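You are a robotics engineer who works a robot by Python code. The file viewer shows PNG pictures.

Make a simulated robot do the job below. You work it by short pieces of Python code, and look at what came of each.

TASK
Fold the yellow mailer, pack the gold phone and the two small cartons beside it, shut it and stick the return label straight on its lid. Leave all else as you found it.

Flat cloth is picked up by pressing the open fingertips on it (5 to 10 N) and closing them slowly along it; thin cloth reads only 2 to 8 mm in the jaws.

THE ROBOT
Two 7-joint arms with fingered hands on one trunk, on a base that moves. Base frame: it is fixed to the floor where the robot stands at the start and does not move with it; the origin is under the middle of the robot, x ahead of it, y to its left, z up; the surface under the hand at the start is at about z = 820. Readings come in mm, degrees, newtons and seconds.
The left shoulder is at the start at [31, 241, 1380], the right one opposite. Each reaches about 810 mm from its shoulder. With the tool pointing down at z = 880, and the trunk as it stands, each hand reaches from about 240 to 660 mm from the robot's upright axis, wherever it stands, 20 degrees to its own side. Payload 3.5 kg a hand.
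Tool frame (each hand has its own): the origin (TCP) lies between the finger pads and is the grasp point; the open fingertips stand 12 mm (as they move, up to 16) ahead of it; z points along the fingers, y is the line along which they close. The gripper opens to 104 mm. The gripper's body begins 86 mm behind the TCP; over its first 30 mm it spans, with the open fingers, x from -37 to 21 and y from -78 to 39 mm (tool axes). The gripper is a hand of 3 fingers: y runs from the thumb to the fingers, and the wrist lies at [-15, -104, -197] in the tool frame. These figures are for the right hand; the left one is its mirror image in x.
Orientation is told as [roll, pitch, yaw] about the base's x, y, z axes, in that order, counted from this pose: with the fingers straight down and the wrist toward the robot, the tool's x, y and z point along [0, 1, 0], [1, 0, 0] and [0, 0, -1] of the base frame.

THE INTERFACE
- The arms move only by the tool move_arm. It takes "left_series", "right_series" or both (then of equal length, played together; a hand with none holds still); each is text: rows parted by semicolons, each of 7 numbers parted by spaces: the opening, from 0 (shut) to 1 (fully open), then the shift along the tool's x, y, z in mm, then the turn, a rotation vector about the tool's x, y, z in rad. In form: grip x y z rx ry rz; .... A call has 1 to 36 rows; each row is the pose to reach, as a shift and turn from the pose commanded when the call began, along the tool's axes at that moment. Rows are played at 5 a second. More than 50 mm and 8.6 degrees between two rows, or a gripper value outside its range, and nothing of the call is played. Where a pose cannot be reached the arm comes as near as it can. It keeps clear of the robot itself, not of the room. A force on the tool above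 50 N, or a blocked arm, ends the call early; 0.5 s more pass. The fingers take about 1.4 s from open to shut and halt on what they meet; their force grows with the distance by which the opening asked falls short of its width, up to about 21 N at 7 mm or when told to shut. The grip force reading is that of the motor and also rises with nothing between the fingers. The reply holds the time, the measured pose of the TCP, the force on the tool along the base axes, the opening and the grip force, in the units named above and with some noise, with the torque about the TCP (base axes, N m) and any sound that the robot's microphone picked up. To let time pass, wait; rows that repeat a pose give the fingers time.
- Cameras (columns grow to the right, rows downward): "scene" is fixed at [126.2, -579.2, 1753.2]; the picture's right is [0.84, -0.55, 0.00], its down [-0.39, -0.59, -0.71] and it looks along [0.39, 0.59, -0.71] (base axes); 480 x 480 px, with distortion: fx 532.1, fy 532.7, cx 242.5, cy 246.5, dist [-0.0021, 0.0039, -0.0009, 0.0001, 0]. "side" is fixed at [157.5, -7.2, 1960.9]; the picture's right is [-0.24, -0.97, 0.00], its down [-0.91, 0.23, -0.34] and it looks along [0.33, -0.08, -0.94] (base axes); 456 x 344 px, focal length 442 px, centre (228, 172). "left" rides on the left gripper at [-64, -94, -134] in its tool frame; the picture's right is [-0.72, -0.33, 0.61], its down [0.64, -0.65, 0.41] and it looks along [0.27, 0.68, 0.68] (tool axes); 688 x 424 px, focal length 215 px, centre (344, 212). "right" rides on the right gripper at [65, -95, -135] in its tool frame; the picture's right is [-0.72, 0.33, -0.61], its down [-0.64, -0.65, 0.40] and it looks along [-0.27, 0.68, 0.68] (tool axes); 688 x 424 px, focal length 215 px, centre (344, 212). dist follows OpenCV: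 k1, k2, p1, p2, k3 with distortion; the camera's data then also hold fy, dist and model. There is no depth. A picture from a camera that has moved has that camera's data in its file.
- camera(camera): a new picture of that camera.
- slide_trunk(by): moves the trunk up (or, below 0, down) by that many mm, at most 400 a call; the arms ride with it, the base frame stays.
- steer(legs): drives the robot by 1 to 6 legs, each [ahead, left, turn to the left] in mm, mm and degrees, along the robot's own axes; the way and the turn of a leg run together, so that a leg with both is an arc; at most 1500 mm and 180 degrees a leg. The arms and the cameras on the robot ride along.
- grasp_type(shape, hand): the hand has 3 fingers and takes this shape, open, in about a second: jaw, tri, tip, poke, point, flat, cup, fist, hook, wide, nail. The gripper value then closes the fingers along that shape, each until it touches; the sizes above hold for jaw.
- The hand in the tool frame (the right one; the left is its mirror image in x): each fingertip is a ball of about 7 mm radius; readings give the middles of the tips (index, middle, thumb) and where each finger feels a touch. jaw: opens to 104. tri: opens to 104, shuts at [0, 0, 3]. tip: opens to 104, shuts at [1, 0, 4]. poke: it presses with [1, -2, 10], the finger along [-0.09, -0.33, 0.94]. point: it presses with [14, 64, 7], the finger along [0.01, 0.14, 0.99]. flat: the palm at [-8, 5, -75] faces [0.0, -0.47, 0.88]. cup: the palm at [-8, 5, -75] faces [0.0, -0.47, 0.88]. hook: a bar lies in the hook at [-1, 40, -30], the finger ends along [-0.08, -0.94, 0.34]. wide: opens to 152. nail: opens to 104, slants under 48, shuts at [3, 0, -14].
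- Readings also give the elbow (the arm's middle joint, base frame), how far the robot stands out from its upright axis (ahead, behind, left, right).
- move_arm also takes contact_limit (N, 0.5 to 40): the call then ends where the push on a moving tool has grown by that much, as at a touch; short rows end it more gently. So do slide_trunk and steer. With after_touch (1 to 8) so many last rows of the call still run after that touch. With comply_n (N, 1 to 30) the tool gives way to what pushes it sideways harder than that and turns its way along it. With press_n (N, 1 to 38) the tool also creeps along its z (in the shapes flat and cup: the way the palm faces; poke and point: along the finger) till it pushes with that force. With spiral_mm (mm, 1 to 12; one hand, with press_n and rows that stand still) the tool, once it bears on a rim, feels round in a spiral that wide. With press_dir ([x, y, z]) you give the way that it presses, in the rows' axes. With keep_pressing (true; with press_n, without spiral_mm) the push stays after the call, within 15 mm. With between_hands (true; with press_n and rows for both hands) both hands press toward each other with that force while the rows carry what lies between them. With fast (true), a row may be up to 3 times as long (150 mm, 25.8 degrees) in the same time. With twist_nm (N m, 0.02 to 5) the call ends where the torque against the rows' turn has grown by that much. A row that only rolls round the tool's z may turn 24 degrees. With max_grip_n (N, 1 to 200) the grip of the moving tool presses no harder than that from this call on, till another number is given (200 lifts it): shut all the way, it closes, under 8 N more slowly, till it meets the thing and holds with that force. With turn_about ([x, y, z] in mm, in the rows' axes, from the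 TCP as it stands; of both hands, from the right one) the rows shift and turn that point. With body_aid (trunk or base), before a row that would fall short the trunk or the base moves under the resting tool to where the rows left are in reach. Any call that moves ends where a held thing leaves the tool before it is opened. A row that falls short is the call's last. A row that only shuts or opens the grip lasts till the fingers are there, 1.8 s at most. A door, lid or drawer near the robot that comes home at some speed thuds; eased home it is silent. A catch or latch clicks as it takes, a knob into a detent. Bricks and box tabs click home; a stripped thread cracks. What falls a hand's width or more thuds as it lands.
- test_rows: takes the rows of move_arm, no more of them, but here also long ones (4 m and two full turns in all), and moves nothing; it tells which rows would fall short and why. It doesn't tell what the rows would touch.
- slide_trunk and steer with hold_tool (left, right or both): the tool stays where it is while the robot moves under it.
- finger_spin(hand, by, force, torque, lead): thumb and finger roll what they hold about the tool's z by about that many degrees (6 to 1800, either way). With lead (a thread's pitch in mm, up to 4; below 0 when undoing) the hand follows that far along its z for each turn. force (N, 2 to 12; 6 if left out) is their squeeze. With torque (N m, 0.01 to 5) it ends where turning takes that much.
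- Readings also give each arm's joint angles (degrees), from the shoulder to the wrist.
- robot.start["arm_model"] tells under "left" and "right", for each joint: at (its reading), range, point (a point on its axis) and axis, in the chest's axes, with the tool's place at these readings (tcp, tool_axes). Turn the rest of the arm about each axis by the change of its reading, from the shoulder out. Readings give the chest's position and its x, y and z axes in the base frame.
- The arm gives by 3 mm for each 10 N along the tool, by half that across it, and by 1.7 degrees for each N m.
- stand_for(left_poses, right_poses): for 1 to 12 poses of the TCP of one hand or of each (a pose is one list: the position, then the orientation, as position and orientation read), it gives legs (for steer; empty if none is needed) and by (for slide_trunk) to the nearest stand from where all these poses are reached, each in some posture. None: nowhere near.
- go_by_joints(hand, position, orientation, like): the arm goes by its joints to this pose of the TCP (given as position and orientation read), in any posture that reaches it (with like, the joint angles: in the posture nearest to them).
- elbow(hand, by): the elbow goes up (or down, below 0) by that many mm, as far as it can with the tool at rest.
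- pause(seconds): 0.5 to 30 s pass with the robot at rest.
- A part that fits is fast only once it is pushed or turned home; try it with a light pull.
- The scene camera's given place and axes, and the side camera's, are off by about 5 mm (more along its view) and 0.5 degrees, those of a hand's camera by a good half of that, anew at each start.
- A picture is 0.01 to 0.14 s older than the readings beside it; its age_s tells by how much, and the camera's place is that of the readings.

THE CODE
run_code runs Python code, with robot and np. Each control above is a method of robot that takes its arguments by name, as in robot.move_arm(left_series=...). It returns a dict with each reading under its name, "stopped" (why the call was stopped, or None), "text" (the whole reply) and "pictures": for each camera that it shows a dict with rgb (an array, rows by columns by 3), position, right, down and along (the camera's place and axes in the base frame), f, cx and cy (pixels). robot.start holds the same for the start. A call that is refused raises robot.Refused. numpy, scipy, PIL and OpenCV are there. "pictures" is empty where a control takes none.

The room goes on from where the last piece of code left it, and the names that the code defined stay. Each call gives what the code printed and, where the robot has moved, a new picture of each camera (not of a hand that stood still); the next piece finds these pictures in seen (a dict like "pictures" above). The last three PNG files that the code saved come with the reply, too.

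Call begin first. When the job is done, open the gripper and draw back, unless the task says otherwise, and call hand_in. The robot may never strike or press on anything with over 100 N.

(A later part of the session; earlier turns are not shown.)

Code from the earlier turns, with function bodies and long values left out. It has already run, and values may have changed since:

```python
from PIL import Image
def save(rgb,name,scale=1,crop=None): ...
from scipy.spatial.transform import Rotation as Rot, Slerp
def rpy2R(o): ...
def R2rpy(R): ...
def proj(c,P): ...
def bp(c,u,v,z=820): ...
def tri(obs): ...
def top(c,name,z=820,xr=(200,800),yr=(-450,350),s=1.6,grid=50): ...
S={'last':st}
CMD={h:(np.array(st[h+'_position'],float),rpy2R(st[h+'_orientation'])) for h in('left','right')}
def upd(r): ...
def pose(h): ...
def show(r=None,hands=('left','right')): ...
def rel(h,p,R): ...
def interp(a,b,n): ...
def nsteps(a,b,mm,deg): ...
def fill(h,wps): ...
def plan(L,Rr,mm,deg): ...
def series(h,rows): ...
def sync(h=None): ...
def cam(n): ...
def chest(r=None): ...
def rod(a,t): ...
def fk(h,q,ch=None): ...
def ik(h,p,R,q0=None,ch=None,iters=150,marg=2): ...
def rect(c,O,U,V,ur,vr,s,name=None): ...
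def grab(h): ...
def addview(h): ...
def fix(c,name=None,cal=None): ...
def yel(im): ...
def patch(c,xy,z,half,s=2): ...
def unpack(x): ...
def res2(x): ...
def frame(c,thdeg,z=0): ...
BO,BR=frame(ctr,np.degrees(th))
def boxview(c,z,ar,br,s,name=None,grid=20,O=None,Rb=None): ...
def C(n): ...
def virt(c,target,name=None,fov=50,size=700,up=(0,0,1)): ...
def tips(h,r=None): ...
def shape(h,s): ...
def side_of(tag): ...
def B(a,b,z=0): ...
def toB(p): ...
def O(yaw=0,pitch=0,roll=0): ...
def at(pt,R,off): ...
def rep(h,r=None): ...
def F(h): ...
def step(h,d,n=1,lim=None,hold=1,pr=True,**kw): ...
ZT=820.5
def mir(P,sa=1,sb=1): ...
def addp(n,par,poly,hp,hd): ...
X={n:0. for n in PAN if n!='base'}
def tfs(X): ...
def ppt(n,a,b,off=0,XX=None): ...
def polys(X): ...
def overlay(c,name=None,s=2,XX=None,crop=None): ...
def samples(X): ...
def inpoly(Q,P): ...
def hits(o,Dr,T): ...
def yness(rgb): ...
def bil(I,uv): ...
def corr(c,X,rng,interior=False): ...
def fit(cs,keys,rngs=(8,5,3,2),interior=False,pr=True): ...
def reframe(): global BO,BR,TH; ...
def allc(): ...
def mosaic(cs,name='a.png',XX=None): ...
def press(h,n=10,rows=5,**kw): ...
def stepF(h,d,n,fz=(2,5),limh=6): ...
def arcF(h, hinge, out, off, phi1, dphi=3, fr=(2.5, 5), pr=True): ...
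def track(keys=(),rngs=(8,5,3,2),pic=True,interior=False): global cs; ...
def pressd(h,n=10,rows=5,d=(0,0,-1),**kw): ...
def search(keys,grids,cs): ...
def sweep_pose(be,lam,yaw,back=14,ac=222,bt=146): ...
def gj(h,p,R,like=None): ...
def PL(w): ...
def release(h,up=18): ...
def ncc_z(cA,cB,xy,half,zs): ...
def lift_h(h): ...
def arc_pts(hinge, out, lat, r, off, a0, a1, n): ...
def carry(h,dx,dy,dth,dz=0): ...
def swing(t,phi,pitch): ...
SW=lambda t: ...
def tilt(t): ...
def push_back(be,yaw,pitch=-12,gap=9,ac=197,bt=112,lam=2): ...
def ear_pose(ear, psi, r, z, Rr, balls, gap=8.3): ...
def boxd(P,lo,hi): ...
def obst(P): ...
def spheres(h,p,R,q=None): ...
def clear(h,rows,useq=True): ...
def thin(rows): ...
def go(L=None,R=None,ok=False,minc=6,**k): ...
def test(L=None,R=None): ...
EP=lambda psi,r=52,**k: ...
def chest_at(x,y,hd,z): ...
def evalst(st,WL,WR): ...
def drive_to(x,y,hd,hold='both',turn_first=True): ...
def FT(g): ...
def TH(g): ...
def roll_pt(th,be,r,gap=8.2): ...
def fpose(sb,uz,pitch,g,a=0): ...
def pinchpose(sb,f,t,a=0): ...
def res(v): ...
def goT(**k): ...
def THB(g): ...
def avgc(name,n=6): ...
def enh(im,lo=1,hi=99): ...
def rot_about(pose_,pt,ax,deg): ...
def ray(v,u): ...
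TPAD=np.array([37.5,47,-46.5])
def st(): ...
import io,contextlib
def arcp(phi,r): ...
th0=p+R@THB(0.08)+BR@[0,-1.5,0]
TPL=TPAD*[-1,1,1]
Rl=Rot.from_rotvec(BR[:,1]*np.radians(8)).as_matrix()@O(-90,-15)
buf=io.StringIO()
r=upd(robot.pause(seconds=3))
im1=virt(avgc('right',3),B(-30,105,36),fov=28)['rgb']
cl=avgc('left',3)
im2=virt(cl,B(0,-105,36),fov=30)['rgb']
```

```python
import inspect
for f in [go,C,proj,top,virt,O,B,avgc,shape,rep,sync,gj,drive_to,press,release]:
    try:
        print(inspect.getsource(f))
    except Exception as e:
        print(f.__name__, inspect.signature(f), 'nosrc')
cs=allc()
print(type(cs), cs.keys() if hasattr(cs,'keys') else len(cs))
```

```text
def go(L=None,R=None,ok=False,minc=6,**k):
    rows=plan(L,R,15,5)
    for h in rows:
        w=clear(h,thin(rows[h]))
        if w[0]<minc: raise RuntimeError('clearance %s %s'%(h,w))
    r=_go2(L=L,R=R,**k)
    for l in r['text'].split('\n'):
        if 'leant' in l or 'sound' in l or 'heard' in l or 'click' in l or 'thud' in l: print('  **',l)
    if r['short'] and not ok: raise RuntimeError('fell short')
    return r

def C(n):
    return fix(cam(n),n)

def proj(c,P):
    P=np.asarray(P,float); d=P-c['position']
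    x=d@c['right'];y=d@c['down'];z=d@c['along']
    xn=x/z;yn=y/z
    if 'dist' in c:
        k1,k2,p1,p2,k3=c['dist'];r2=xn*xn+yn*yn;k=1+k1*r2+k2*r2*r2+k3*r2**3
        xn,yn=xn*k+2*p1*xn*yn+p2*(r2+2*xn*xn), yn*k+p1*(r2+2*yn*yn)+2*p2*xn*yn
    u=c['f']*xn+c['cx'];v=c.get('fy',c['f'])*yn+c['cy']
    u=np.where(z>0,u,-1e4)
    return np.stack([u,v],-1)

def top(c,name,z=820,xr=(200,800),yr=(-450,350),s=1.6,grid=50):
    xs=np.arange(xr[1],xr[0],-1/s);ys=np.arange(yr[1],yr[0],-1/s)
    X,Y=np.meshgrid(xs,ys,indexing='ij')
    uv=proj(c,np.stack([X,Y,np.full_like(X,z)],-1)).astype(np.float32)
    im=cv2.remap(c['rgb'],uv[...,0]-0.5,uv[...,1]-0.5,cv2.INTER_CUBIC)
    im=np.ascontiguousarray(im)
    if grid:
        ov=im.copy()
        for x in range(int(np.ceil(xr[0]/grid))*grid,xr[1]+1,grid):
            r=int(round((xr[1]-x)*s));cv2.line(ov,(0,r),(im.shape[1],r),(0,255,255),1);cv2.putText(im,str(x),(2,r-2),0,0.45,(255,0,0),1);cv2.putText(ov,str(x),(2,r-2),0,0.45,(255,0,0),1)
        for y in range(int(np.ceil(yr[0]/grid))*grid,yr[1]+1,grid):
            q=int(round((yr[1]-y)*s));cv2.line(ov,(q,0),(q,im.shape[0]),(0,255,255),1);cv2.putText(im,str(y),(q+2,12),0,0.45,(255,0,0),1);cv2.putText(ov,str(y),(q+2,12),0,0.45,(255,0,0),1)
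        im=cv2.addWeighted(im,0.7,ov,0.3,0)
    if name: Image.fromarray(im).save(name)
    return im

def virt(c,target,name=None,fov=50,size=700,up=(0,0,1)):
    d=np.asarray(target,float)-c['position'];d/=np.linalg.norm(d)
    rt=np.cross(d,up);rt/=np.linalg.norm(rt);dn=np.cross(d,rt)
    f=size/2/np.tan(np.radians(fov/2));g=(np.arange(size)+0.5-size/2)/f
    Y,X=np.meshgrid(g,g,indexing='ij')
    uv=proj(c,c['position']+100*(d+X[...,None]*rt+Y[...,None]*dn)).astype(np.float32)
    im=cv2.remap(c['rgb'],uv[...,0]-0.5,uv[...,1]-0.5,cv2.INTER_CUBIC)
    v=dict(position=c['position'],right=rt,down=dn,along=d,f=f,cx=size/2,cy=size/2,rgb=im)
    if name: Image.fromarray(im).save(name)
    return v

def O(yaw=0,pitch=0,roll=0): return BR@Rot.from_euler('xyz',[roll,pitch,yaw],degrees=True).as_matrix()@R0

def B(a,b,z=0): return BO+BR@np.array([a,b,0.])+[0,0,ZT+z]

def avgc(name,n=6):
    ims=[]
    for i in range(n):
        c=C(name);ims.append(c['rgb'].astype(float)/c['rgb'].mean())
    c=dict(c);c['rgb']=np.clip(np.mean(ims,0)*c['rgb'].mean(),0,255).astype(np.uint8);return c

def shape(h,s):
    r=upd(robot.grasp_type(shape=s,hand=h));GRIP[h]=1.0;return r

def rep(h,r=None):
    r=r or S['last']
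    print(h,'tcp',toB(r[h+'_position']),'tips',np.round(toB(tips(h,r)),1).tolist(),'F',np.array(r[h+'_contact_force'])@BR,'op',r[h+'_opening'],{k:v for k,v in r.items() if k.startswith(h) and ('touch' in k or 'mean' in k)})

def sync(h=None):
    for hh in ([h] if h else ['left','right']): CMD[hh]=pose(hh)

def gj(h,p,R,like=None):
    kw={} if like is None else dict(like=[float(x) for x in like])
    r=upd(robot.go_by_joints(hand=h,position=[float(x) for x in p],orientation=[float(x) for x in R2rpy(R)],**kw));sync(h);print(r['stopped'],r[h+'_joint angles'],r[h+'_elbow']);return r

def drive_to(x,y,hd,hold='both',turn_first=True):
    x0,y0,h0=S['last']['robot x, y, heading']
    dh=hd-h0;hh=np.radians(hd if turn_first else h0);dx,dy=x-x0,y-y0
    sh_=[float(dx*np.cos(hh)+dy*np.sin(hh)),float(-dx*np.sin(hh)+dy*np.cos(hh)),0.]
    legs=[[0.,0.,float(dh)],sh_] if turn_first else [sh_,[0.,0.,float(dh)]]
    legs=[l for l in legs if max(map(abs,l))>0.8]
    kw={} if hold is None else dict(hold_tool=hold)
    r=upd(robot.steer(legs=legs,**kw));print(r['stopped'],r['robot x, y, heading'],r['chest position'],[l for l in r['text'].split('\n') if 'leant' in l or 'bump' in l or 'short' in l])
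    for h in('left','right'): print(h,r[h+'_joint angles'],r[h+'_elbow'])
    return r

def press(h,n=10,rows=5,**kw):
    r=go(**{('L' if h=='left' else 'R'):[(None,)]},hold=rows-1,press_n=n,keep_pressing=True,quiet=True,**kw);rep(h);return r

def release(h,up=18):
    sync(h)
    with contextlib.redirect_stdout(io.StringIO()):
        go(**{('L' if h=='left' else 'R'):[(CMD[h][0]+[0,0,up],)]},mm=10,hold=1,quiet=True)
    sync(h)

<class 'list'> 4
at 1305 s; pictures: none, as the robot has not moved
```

```python
ray_old=ray
def rayc(c,u,v):
    xn=(u-c['cx'])/c['f'];yn=(v-c['cy'])/c.get('fy',c['f'])
    if 'dist' in c:
        k1,k2,p1,p2,k3=c['dist'];x,y=xn,yn
        for _ in range(8):
            r2=x*x+y*y;k=1+k1*r2+k2*r2*r2+k3*r2**3
            x=(xn-2*p1*x*y-p2*(r2+2*x*x))/k;y=(yn-p1*(r2+2*y*y)-2*p2*x*y)/k
        xn,yn=x,y
    d=c['along']+xn*c['right']+yn*c['down'];return d/np.linalg.norm(d)
def bp(c,u,v,z):
    d=rayc(c,u,v);return c['position']+d*(z-c['position'][2])/d[2]
def tri(obs):
    A=np.zeros((3,3));b=np.zeros(3)
    for c,u,v in obs:
        d=rayc(c,u,v);M=np.eye(3)-np.outer(d,d);A+=M;b+=M@c['position']
    return np.linalg.solve(A,b)
sc=avgc('scene',4);sd=avgc('side',4)
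Image.fromarray(sc['rgb']).resize((960,960),Image.LANCZOS).save('a.png')
Image.fromarray(sd['rgb']).resize((1368,1032),Image.LANCZOS).save('b.png')
rr=C('right');Image.fromarray(rr['rgb']).resize((1376,848),Image.LANCZOS).save('c.png')
```

```text
at 1313 s; pictures: a.png, b.png, c.png
```

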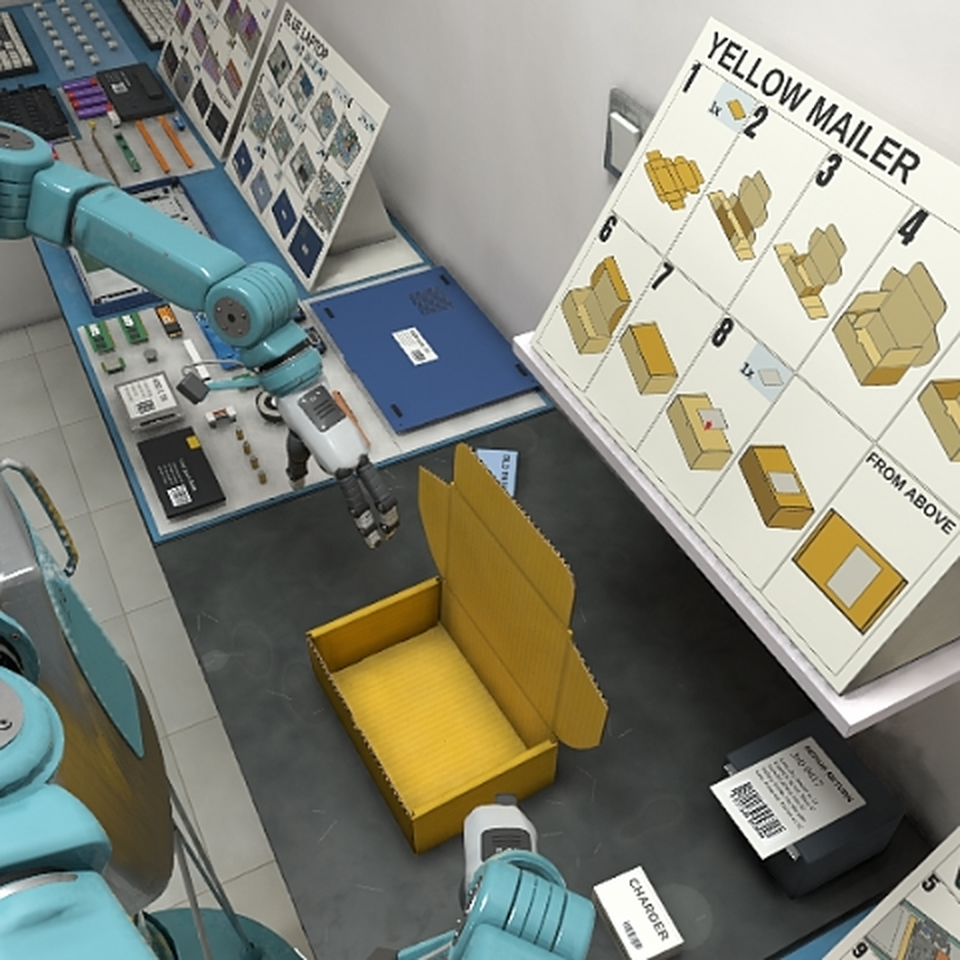

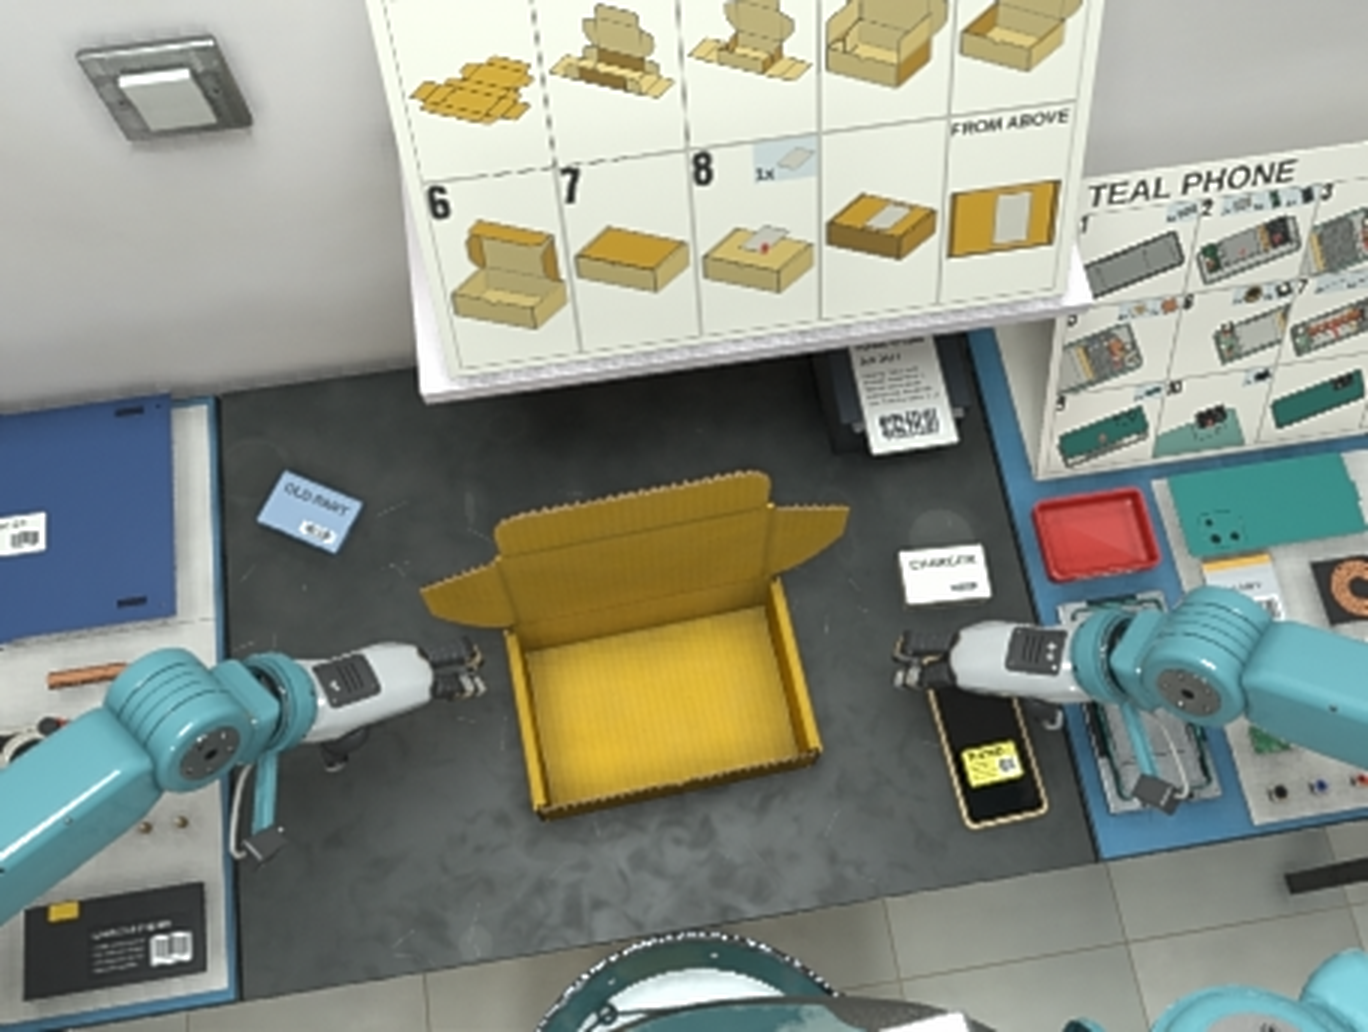

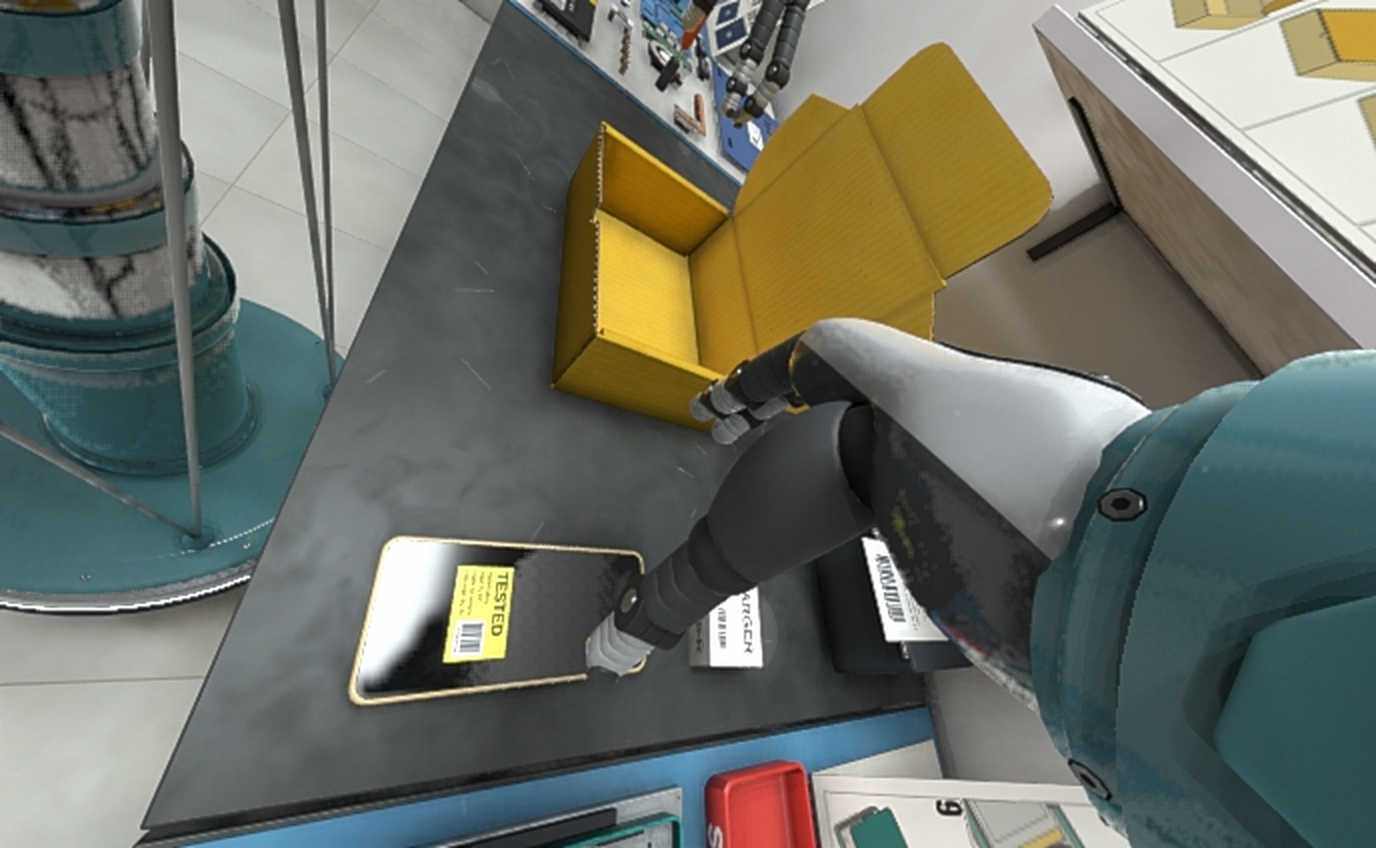

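```python
rr=avgc('right',4)
a=top(rr,None,z=ZT+8,xr=(210,500),yr=(-390,-250),s=3,grid=20)
b=top(sd,None,z=ZT+8,xr=(210,500),yr=(-390,-250),s=3,grid=20)
c=top(sc,None,z=ZT+8,xr=(210,500),yr=(-390,-250),s=3,grid=20)
Image.fromarray(np.hstack([a,b,c])).save('a.png')
print(S['last']['text'])
```

```text
time_s: 1295.0
left_position: [405.2, 142.7, 961.3]
left_orientation: [-0.3, 0.0, -72.2]
left_contact_force: [-0.3, 0.0, -0.2]
left_mean force: [0.21, -0.05, 0.12]
left_ft_torque: [0.02, 0.01, -0.04]
left_opening: 97.5
left_finger_force: 0.0
left_shape: jaw
left_fingertips: [[-5.7, 57.8, 2.3], [10.6, 59.6, 4.0], [-0.4, -60.3, 0.6]]
left_joint angles: [70.0, 53.5, -91.6, 110.2, 81.9, -40.5, -19.5]
left_elbow: [231.0, 463.6, 1232.9]
right_position: [318.1, -291.4, 948.9]
right_orientation: [-0.2, 0.2, 57.5]
right_contact_force: [0.0, 0.5, 0.1]
right_mean force: [-0.03, -0.47, 0.15]
right_ft_torque: [0.0, 0.02, -0.01]
right_opening: 100.5
right_finger_force: 0.0
right_shape: jaw
right_fingertips: [[5.9, 59.1, 3.3], [-10.2, 58.2, 4.1], [0.2, -60.0, 1.1]]
right_joint angles: [63.0, 85.4, -96.2, 124.7, 80.9, -27.0, -23.7]
right_elbow: [88.7, -540.0, 1286.8]
right joints allow a turn about the tool's z of: [0.0, -210.0]
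trunk travel left (down, up): [-411.0, 343.0]
robot x, y, heading: [5.3, 3.8, -0.2]
stands out: [446.0, 240.0, 530.0, 604.0]
chest position: [23.3, -1.3, 1316.0]
chest axes: [[0.9984, -0.0002, -0.0563], [0.0002, 1.0, -0.0001], [0.0563, 0.0001, 0.9984]]
at 1317 s; pictures: a.png
```

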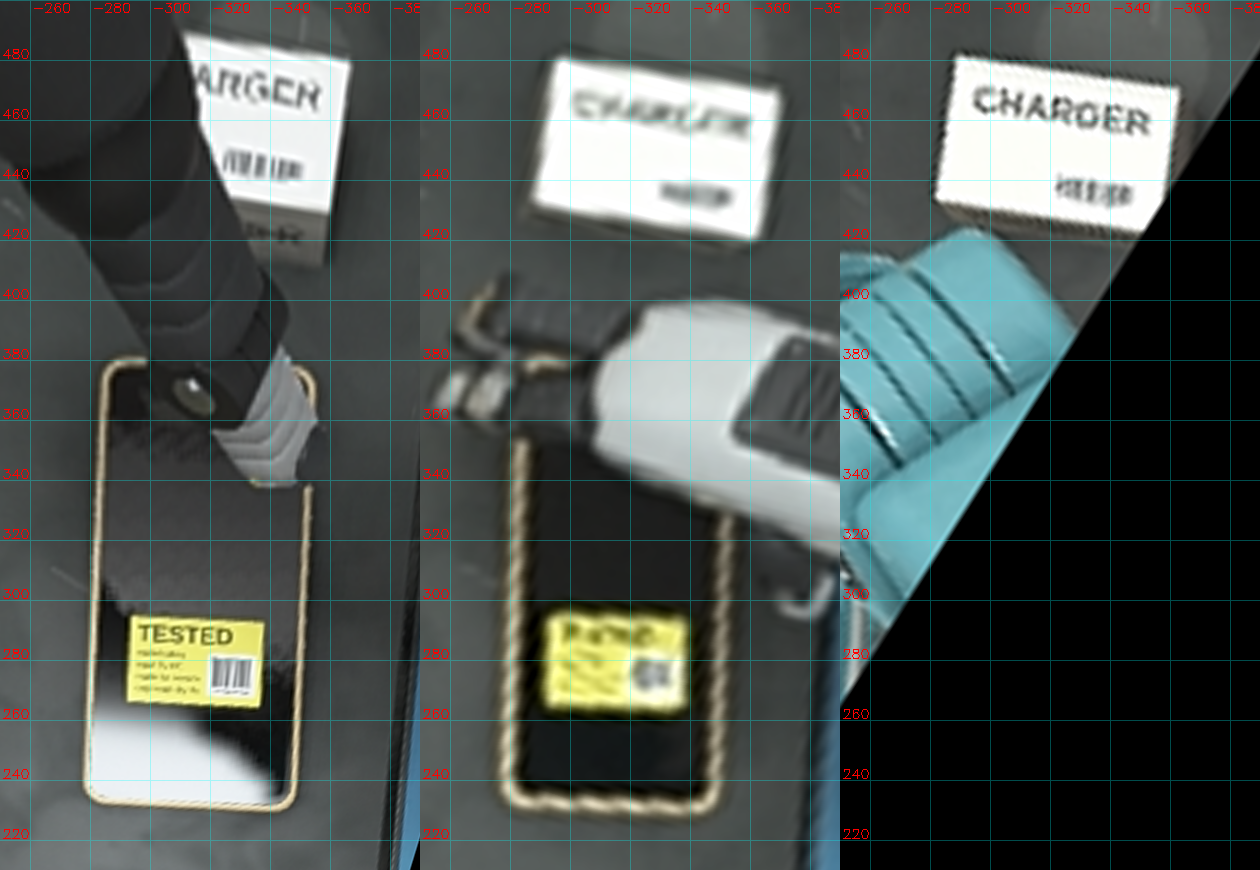

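```python
for g in [1,0.9,0.8,0.7,0.6,0.5,0.3,0.1,0]: print(g,FT(g),THB(g))
PH=np.array([305.3,-316.5,ZT])
test(R=[(PH+[0,0,70],O(90,0),0.9),(PH+[0,0,14],),(PH+[0,0,130],),(B(-10,-60,130),O(20,0)),(B(0,0,120),O(0,0)),(B(0,0,16),)])
```

```text
1 [ 0.  59.   3.5] [  0.  -60.    2.5]
0.9 [ 0.  53.8  3.5] [  0.  -54.8   2.5]
0.8 [ 0.  48.6  3.5] [  0.  -49.6   2.5]
0.7 [ 0.  43.4  3.5] [  0.  -44.4   2.5]
0.6 [ 0.  38.2  3.5] [  0.  -39.2   2.5]
0.5 [ 0.  33.   3.5] [  0.  -34.    2.5]
0.3 [ 0.  22.6  3.5] [  0.  -23.6   2.5]
0.1 [ 0.  12.2  3.5] [  0.  -13.2   2.5]
0 [0.  7.  3.5] [ 0.  -8.   2.5]
right clearance (59.5, 'table', 'palm', 17)
['every row is in reach']
at 1319 s; pictures: scene, side
```

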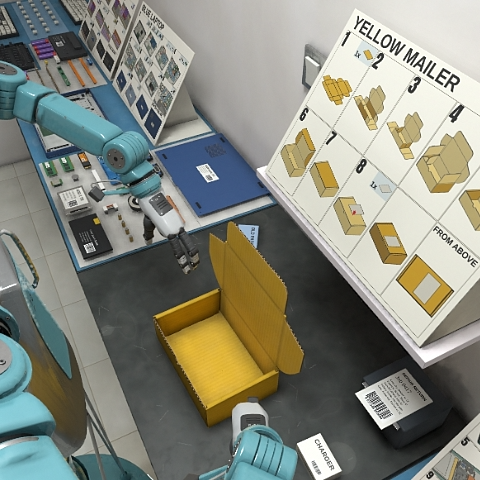

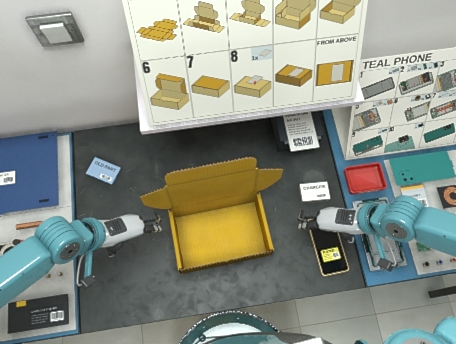

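```python
r=go(R=[(PH+[0,0,90],O(90,0),0.85),(PH+[0,0,35],)],hold=2)
rep('right')
rr=avgc('right',3)
a=top(rr,None,z=ZT+8,xr=(210,500),yr=(-390,-250),s=3,grid=20)
b=top(rr,None,z=ZT+22,xr=(210,500),yr=(-390,-250),s=3,grid=20)
Image.fromarray(np.hstack([a,b])).save('a.png')
print(tips('right'))
```

```text
t 1323.3 stopped None
  right [304.2, -314.7, 855.8] [0.2, 0.0, 87.4] F [0.4, -0.3, 0.0] op 90.5 gf 1.5
right tcp [ -80.2 -262.3   35.3] tips [[-85.5, -214.0, 29.1], [-68.6, -211.1, 31.4], [-80.5, -314.4, 32.7]] F [ 0.4 -0.3  0. ] op 90.5 {'right_mean force': [0.11, -0.18, -0.72]}
[[ 301.  -266.2  849.6]
 [ 318.  -264.1  851.9]
 [ 301.5 -366.7  853.2]]
at 1325 s; pictures: scene, right, side, a.png
```

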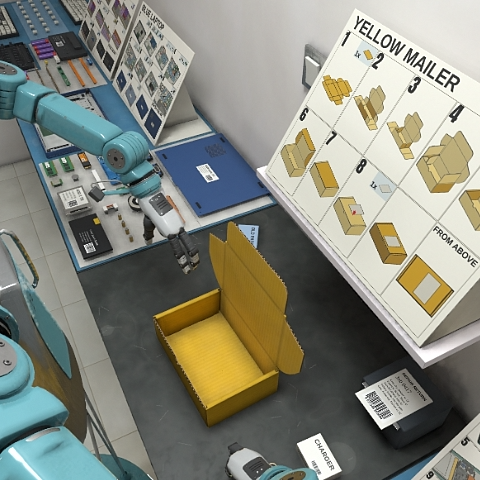

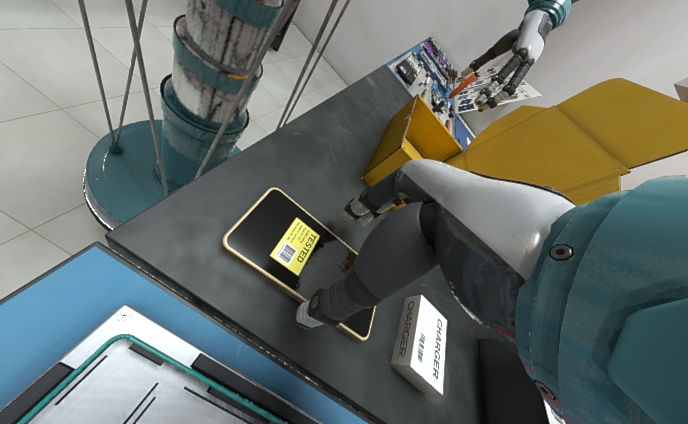

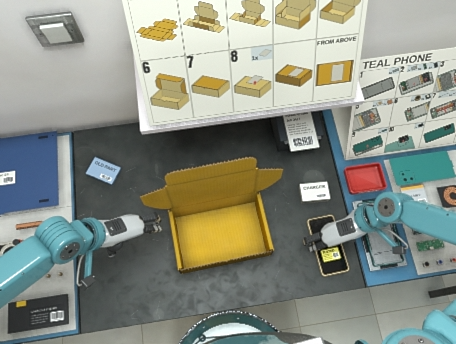

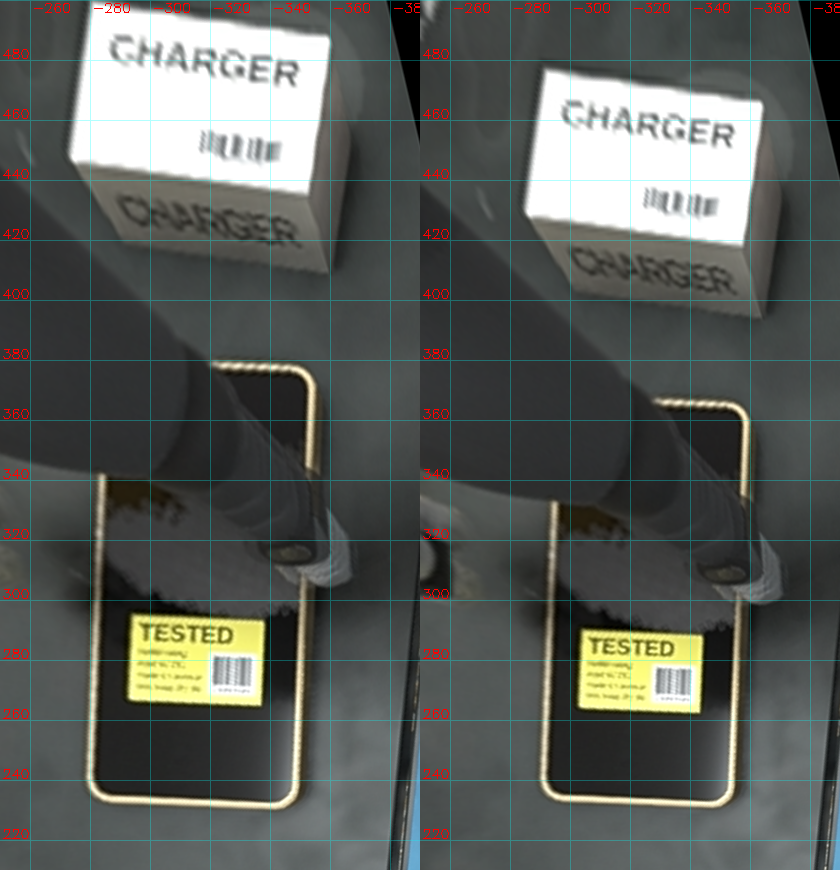

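```python
CH=np.array([447.6,-324.7,ZT]);CHyaw=-8.4
r=go(R=[(PH+[0,0,24],O(90,-1),0.82)],hold=1,quiet=True);print(tips('right'))
r=go(R=[(PH+[0,0,6],)],mm=2,contact_limit=2.0,quiet=True);print(tips('right'),F('right'))
rep('right')
```

```text
[[ 301.  -260.9  840.2]
 [ 318.2 -266.2  841. ]
 [ 302.4 -362.5  839.8]]
t 1330.8 stopped stopped in row 8 (right hand): the force on the tool changed by as much as was asked; the commanded pose now lies on the row's line, as far along as the tool got
  right [303.6, -314.2, 831.4] [0.1, -1.2, 87.4] F [-1.5, 0.0, 0.5] op 87.8 gf 2.2
  >> ["stopped in row 8 (right hand): the force on the tool changed by as much as was asked; the commanded pose now lies on the row's line, as far along as the tool got"]
[[ 300.3 -265.4  826.1]
 [ 317.1 -264.7  828.2]
 [ 301.1 -365.2  827.6]] [-1.5 -0.1  0.5]
right tcp [ -80.8 -261.9   10.9] tips [[-86.2, -213.2, 5.6], [-69.5, -211.8, 7.7], [-81.0, -312.9, 7.1]] F [-1.5 -0.1  0.5] op 87.8 {}
at 1331 s; pictures: scene, right, side
```

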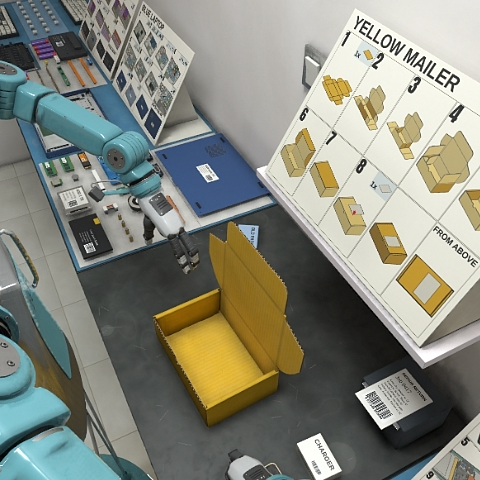

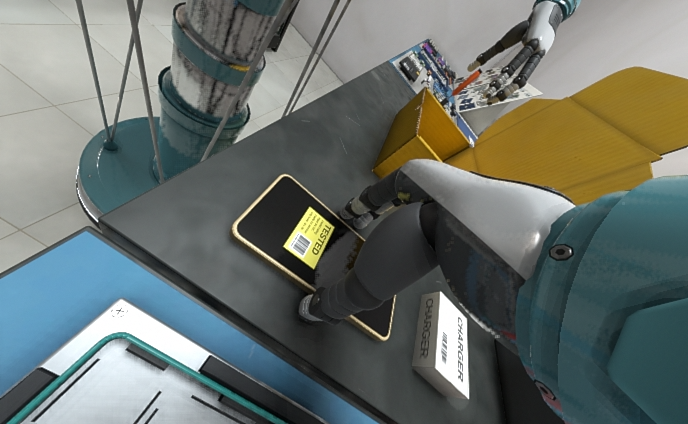

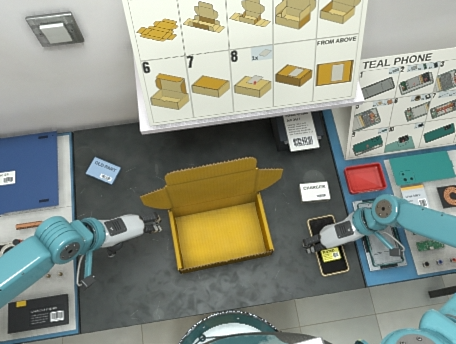

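```python
r=go(R=[(None,)],hold=3,press_n=2,quiet=True);rep('right')
r=go(R=[(None,None,0.7),(None,None,0.5)],hold=4,max_grip_n=12);rep('right')
print(r['right_finger_force'])
r=go(R=[(CMD['right'][0]+[0,0,15],)],mm=3,hold=4);rep('right')
v=virt(C('right'),pose('right')[0],'a.png',fov=70,size=800)
```

```text
right tcp [ -80.7 -262.2   11. ] tips [[-86.8, -209.5, 8.5], [-69.6, -213.1, 7.9], [-80.9, -313.2, 7.3]] F [-0.6  0.4  0.4] op 85.0 {'right_mean force': [-0.19, 0.13, 1.44], 'right_touch': [None, None, [2.6, -54.7, 9.7]]}
t 1336.7 stopped None
  right [303.5, -316.2, 830.8] [0.1, -0.8, 87.3] F [0.4, -1.4, 3.0] op 67.8 gf 12.0
right tcp [ -80.8 -263.9   10.3] tips [[-86.3, -223.9, 7.0], [-69.8, -223.1, 7.7], [-81.2, -306.1, 7.2]] F [ 0.5 -1.4  3. ] op 67.8 {'right_mean force': [-0.13, -1.16, 2.45], 'right_touch': [[5.5, 34.8, 4.2], [-10.7, 35.1, 3.2], [1.5, -40.2, 5.5]]}
12.0
t 1339.0 stopped None
  right [303.8, -315.6, 844.7] [0.3, -1.2, 87.3] F [0.2, -0.5, -1.8] op 67.7 gf 12.1
right tcp [ -80.5 -263.2   24.2] tips [[-86.0, -223.3, 21.2], [-69.5, -222.4, 21.8], [-80.9, -305.5, 20.8]] F [ 0.2 -0.5 -1.8] op 67.7 {'right_mean force': [-0.39, 0.0, -1.71], 'right_touch': [[5.9, 35.3, 3.6], [-11.2, 35.9, 2.8], [0.0, -36.0, 2.7]]}
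at 1340 s; pictures: scene, right, side, a.png
```

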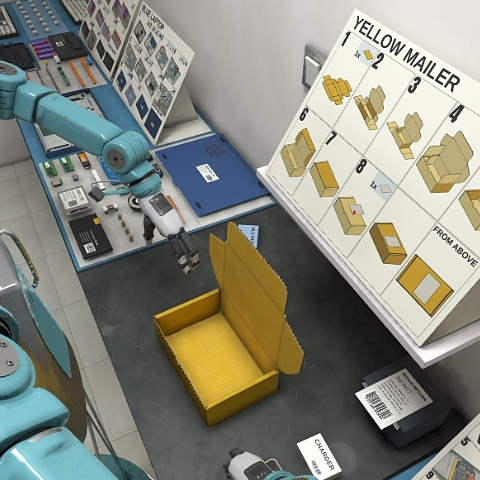

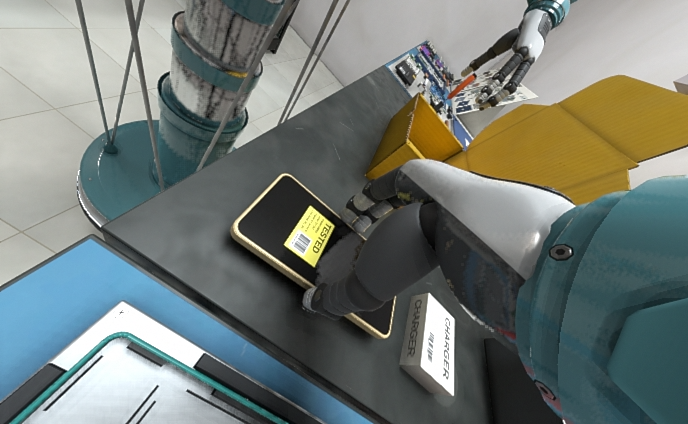

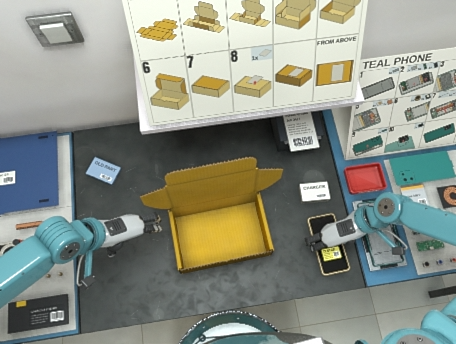

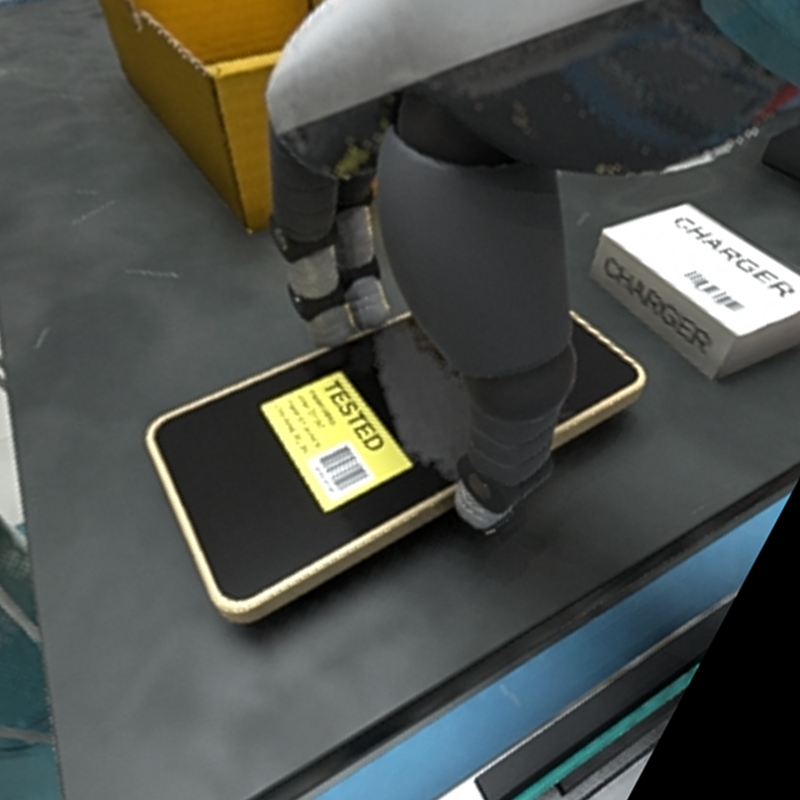

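```python
p=CMD['right'][0]
W=[(np.array([p[0],p[1],ZT+70]),),(B(-45,-215,102),O(55,-1)),(B(-20,-110,102),O(15,-1)),(B(0,0,102),O(0,-1))]
test(R=W)
r=go(R=W,mm=12,deg=4,hold=2);rep('right')
v=virt(C('right'),B(0,0,30),'b.png',fov=80,size=800)
```

```text
right clearance (84.5, 'table', 'palm', 0)
['every row is in reach']
  !! right off by 3.1 mm 0.2 deg [ 2.4 -0.5 -1.8]
t 1349.5 stopped None
  right [398.3, -56.7, 920.7] [0.1, -1.1, -2.4] F [0.2, -1.0, -2.7] op 68.1 gf 11.7
right tcp [  2.5  -0.4 100.2] tips [[42.4, 5.3, 97.1], [43.5, -11.5, 96.8], [-38.6, -0.4, 97.1]] F [ 0.2 -1.  -2.7] op 68.1 {'right_mean force': [-0.04, 0.45, -1.26], 'right_touch': [[6.0, 36.4, 4.2], [-10.9, 36.1, 3.7], [-0.2, -35.8, 3.0]]}
at 1350 s; pictures: scene, right, side, b.png
```

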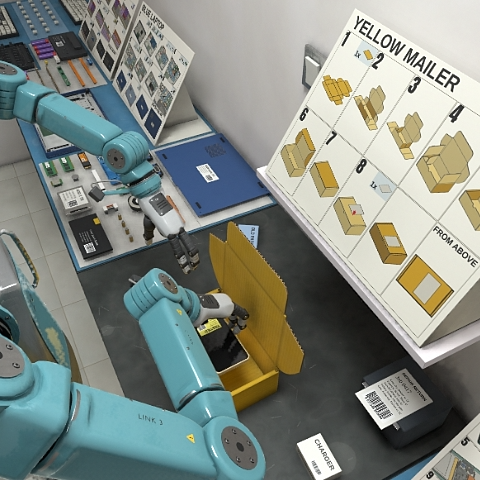

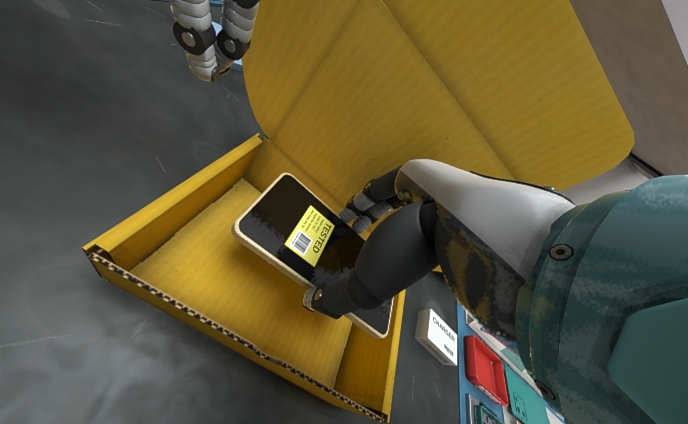

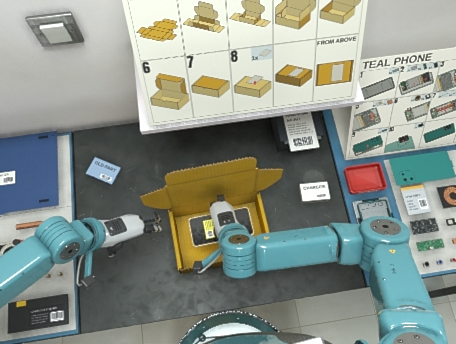

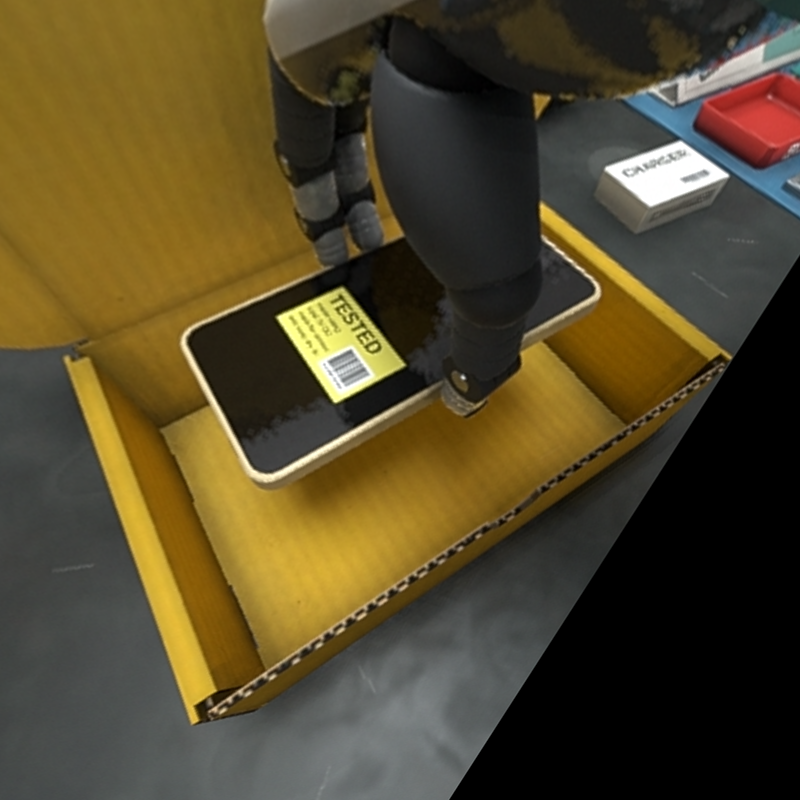

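```python
r=go(R=[(B(3,0,60),),(B(3,0,22),)],mm=8,contact_limit=3,quiet=True);rep('right')
if not r['stopped']:
    r=go(R=[(B(3,0,9),)],mm=1.5,contact_limit=2.5,quiet=True);rep('right')
r=upd(robot.pause(seconds=0.6));rep('right')
```

```text
right tcp [ 4.9 -1.1 21.3] tips [[44.8, 4.6, 18.2], [45.9, -12.2, 17.9], [-36.2, -1.1, 18.2]] F [-0.1  0.4 -1. ] op 68.1 {'right_touch': [[6.4, 36.8, 3.4], [-11.5, 35.9, 3.1], [0.3, -36.5, 3.6]]}
t 1358.5 stopped stopped in row 7 (right hand): the force on the tool changed by as much as was asked; the commanded pose now lies on the row's line, as far along as the tool got
  right [399.5, -55.1, 835.6] [0.1, -1.1, -2.4] F [-0.5, 0.2, -1.4] op 67.5 gf 11.9
  >> ["stopped in row 7 (right hand): the force on the tool changed by as much as was asked; the commanded pose now lies on the row's line, as far along as the tool got"]
right tcp [ 3.6  1.2 15.1] tips [[43.5, 6.9, 12.0], [44.6, -9.9, 11.7], [-37.5, 1.2, 12.0]] F [-0.5  0.2 -1.4] op 67.5 {'right_touch': [[5.6, 36.0, 4.7], [-11.4, 35.9, 3.6], [-0.1, -36.1, 3.0]]}
right tcp [ 2.8 -0.3 14.5] tips [[42.8, 5.4, 11.4], [43.8, -11.4, 11.1], [-38.2, -0.3, 11.4]] F [-0.5  0.3 -0.4] op 68.1 {'right_mean force': [0.39, -0.13, -0.79], 'right_touch': [[6.6, 36.2, 3.8], [-11.3, 36.3, 4.1], [1.1, -37.9, 4.3]]}
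at 1360 s; pictures: scene, right, side
```

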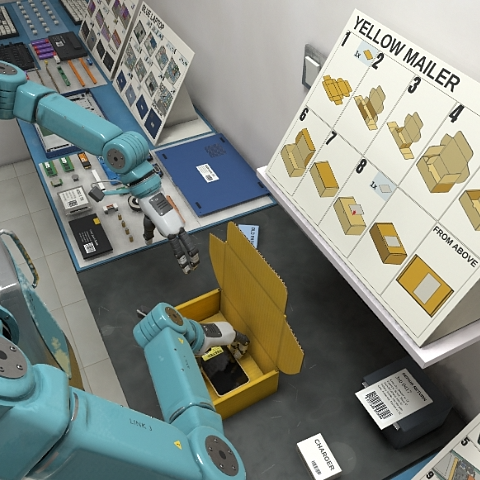

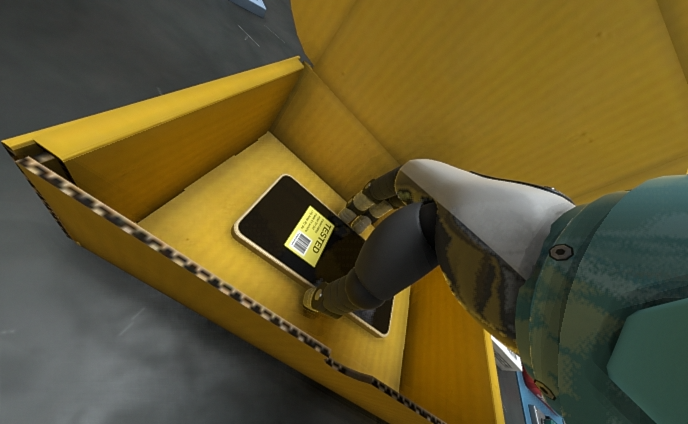

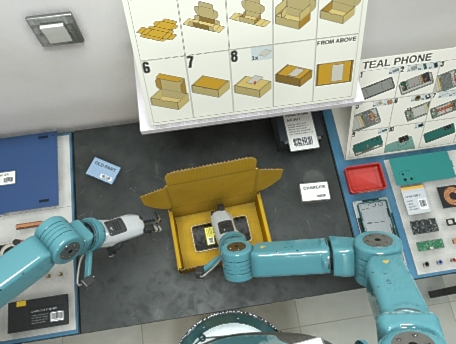

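```python
r=go(R=[(CMD['right'][0]+[0,0,-1.0],)],hold=2,quiet=True);rep('right')
r=go(R=[(None,None,0.76)],hold=3,quiet=True);rep('right')
p,R=CMD['right'];tb=toB(p+R@THB(0.76));print(tb)
def thp(a,z,pitch,g,b=0): 
    R=O(0,pitch);return (at(B(a,b,z),R,THB(g)),R,g)
zb=tb[2]+0.5
r=go(R=[thp(tb[0],zb,-9,0.76)],deg=3,hold=2,contact_limit=3,quiet=True);rep('right')
```

```text
right tcp [ 2.9 -0.4 14.4] tips [[42.8, 5.4, 11.2], [43.9, -11.4, 10.9], [-38.2, -0.5, 11.4]] F [0.4 0.  2.1] op 69.0 {'right_mean force': [-0.01, -0.84, 2.24], 'right_touch': [[6.6, 36.3, 4.7], [-11.6, 36.1, 4.0], [0.4, -37.5, 4.7]]}
right tcp [ 2.8 -0.3 14.4] tips [[48.7, 5.4, 11.6], [49.0, -10.9, 11.3], [-43.8, -0.5, 10.2]] F [-0.   0.4  0. ] op 80.3 {'right_mean force': [-0.03, -0.19, 0.28]}
[-43.9   1.1  10.7]
right tcp [ 2.2 -1.2 21.1] tips [[48.0, 4.5, 24.3], [48.9, -11.5, 24.6], [-44.5, -1.5, 10.4]] F [-0.3 -0.4  0.8] op 80.6 {'right_mean force': [-0.14, -0.25, 0.95], 'right_touch': [None, None, [4.1, -53.1, 10.9]]}
at 1367 s; pictures: scene, right, side
```

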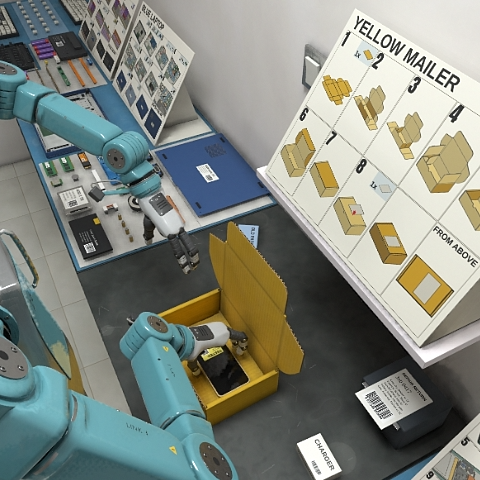

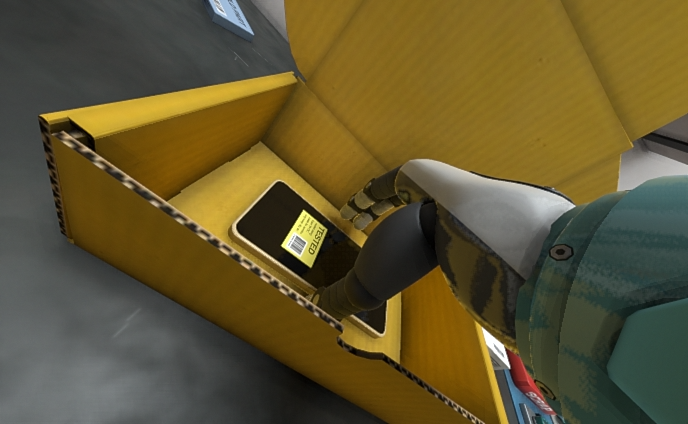

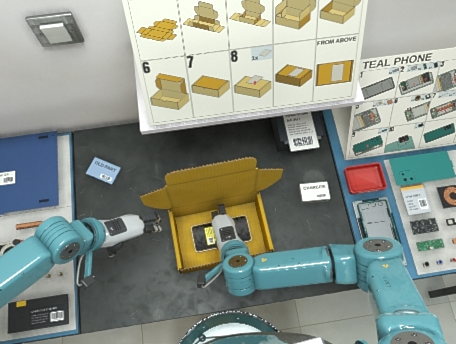

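```python
zb=12.0
for a,pt,g in [(-36,-10,0.69),(-27,-12,0.6),(-18,-14,0.52),(-9,-16,0.45)]:
    r=go(R=[thp(a,zb,pt,g)],mm=3,deg=3,hold=1,quiet=True);rep('right')
    if r['stopped'] or np.linalg.norm(F('right'))>4: break
track(['x','y','th'],[6,6,3],True) if False else None
rr=C('right')
a=boxview(rr,None,z=12) if False else None
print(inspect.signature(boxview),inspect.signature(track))
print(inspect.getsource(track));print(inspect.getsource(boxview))
```

```text
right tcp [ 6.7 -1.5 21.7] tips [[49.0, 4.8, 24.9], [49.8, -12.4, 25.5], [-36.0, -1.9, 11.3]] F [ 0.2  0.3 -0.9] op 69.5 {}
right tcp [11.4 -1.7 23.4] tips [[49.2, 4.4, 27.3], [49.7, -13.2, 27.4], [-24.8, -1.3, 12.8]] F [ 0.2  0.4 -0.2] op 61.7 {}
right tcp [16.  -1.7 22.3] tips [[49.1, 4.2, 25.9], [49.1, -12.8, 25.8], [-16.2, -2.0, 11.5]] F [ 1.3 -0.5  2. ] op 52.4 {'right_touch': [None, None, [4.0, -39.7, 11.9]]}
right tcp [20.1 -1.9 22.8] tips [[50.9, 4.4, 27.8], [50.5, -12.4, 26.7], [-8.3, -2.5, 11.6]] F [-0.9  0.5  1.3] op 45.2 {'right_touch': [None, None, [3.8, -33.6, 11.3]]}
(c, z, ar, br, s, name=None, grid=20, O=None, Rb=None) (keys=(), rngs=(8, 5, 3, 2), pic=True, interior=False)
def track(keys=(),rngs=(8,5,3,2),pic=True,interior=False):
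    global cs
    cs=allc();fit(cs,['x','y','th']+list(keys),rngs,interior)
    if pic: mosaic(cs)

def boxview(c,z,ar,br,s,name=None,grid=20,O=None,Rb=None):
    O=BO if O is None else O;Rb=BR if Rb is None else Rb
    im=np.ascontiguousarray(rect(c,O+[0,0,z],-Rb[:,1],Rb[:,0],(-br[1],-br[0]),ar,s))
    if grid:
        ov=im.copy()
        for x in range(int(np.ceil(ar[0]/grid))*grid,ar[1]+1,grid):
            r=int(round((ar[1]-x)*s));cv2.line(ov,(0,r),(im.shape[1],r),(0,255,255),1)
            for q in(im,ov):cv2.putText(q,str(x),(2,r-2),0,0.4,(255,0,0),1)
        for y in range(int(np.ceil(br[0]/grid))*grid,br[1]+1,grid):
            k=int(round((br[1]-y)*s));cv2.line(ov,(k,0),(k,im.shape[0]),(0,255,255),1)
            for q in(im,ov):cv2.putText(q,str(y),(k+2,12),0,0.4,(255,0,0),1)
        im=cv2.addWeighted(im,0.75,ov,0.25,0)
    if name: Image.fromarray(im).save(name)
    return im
at 1376 s; pictures: scene, right, side
```

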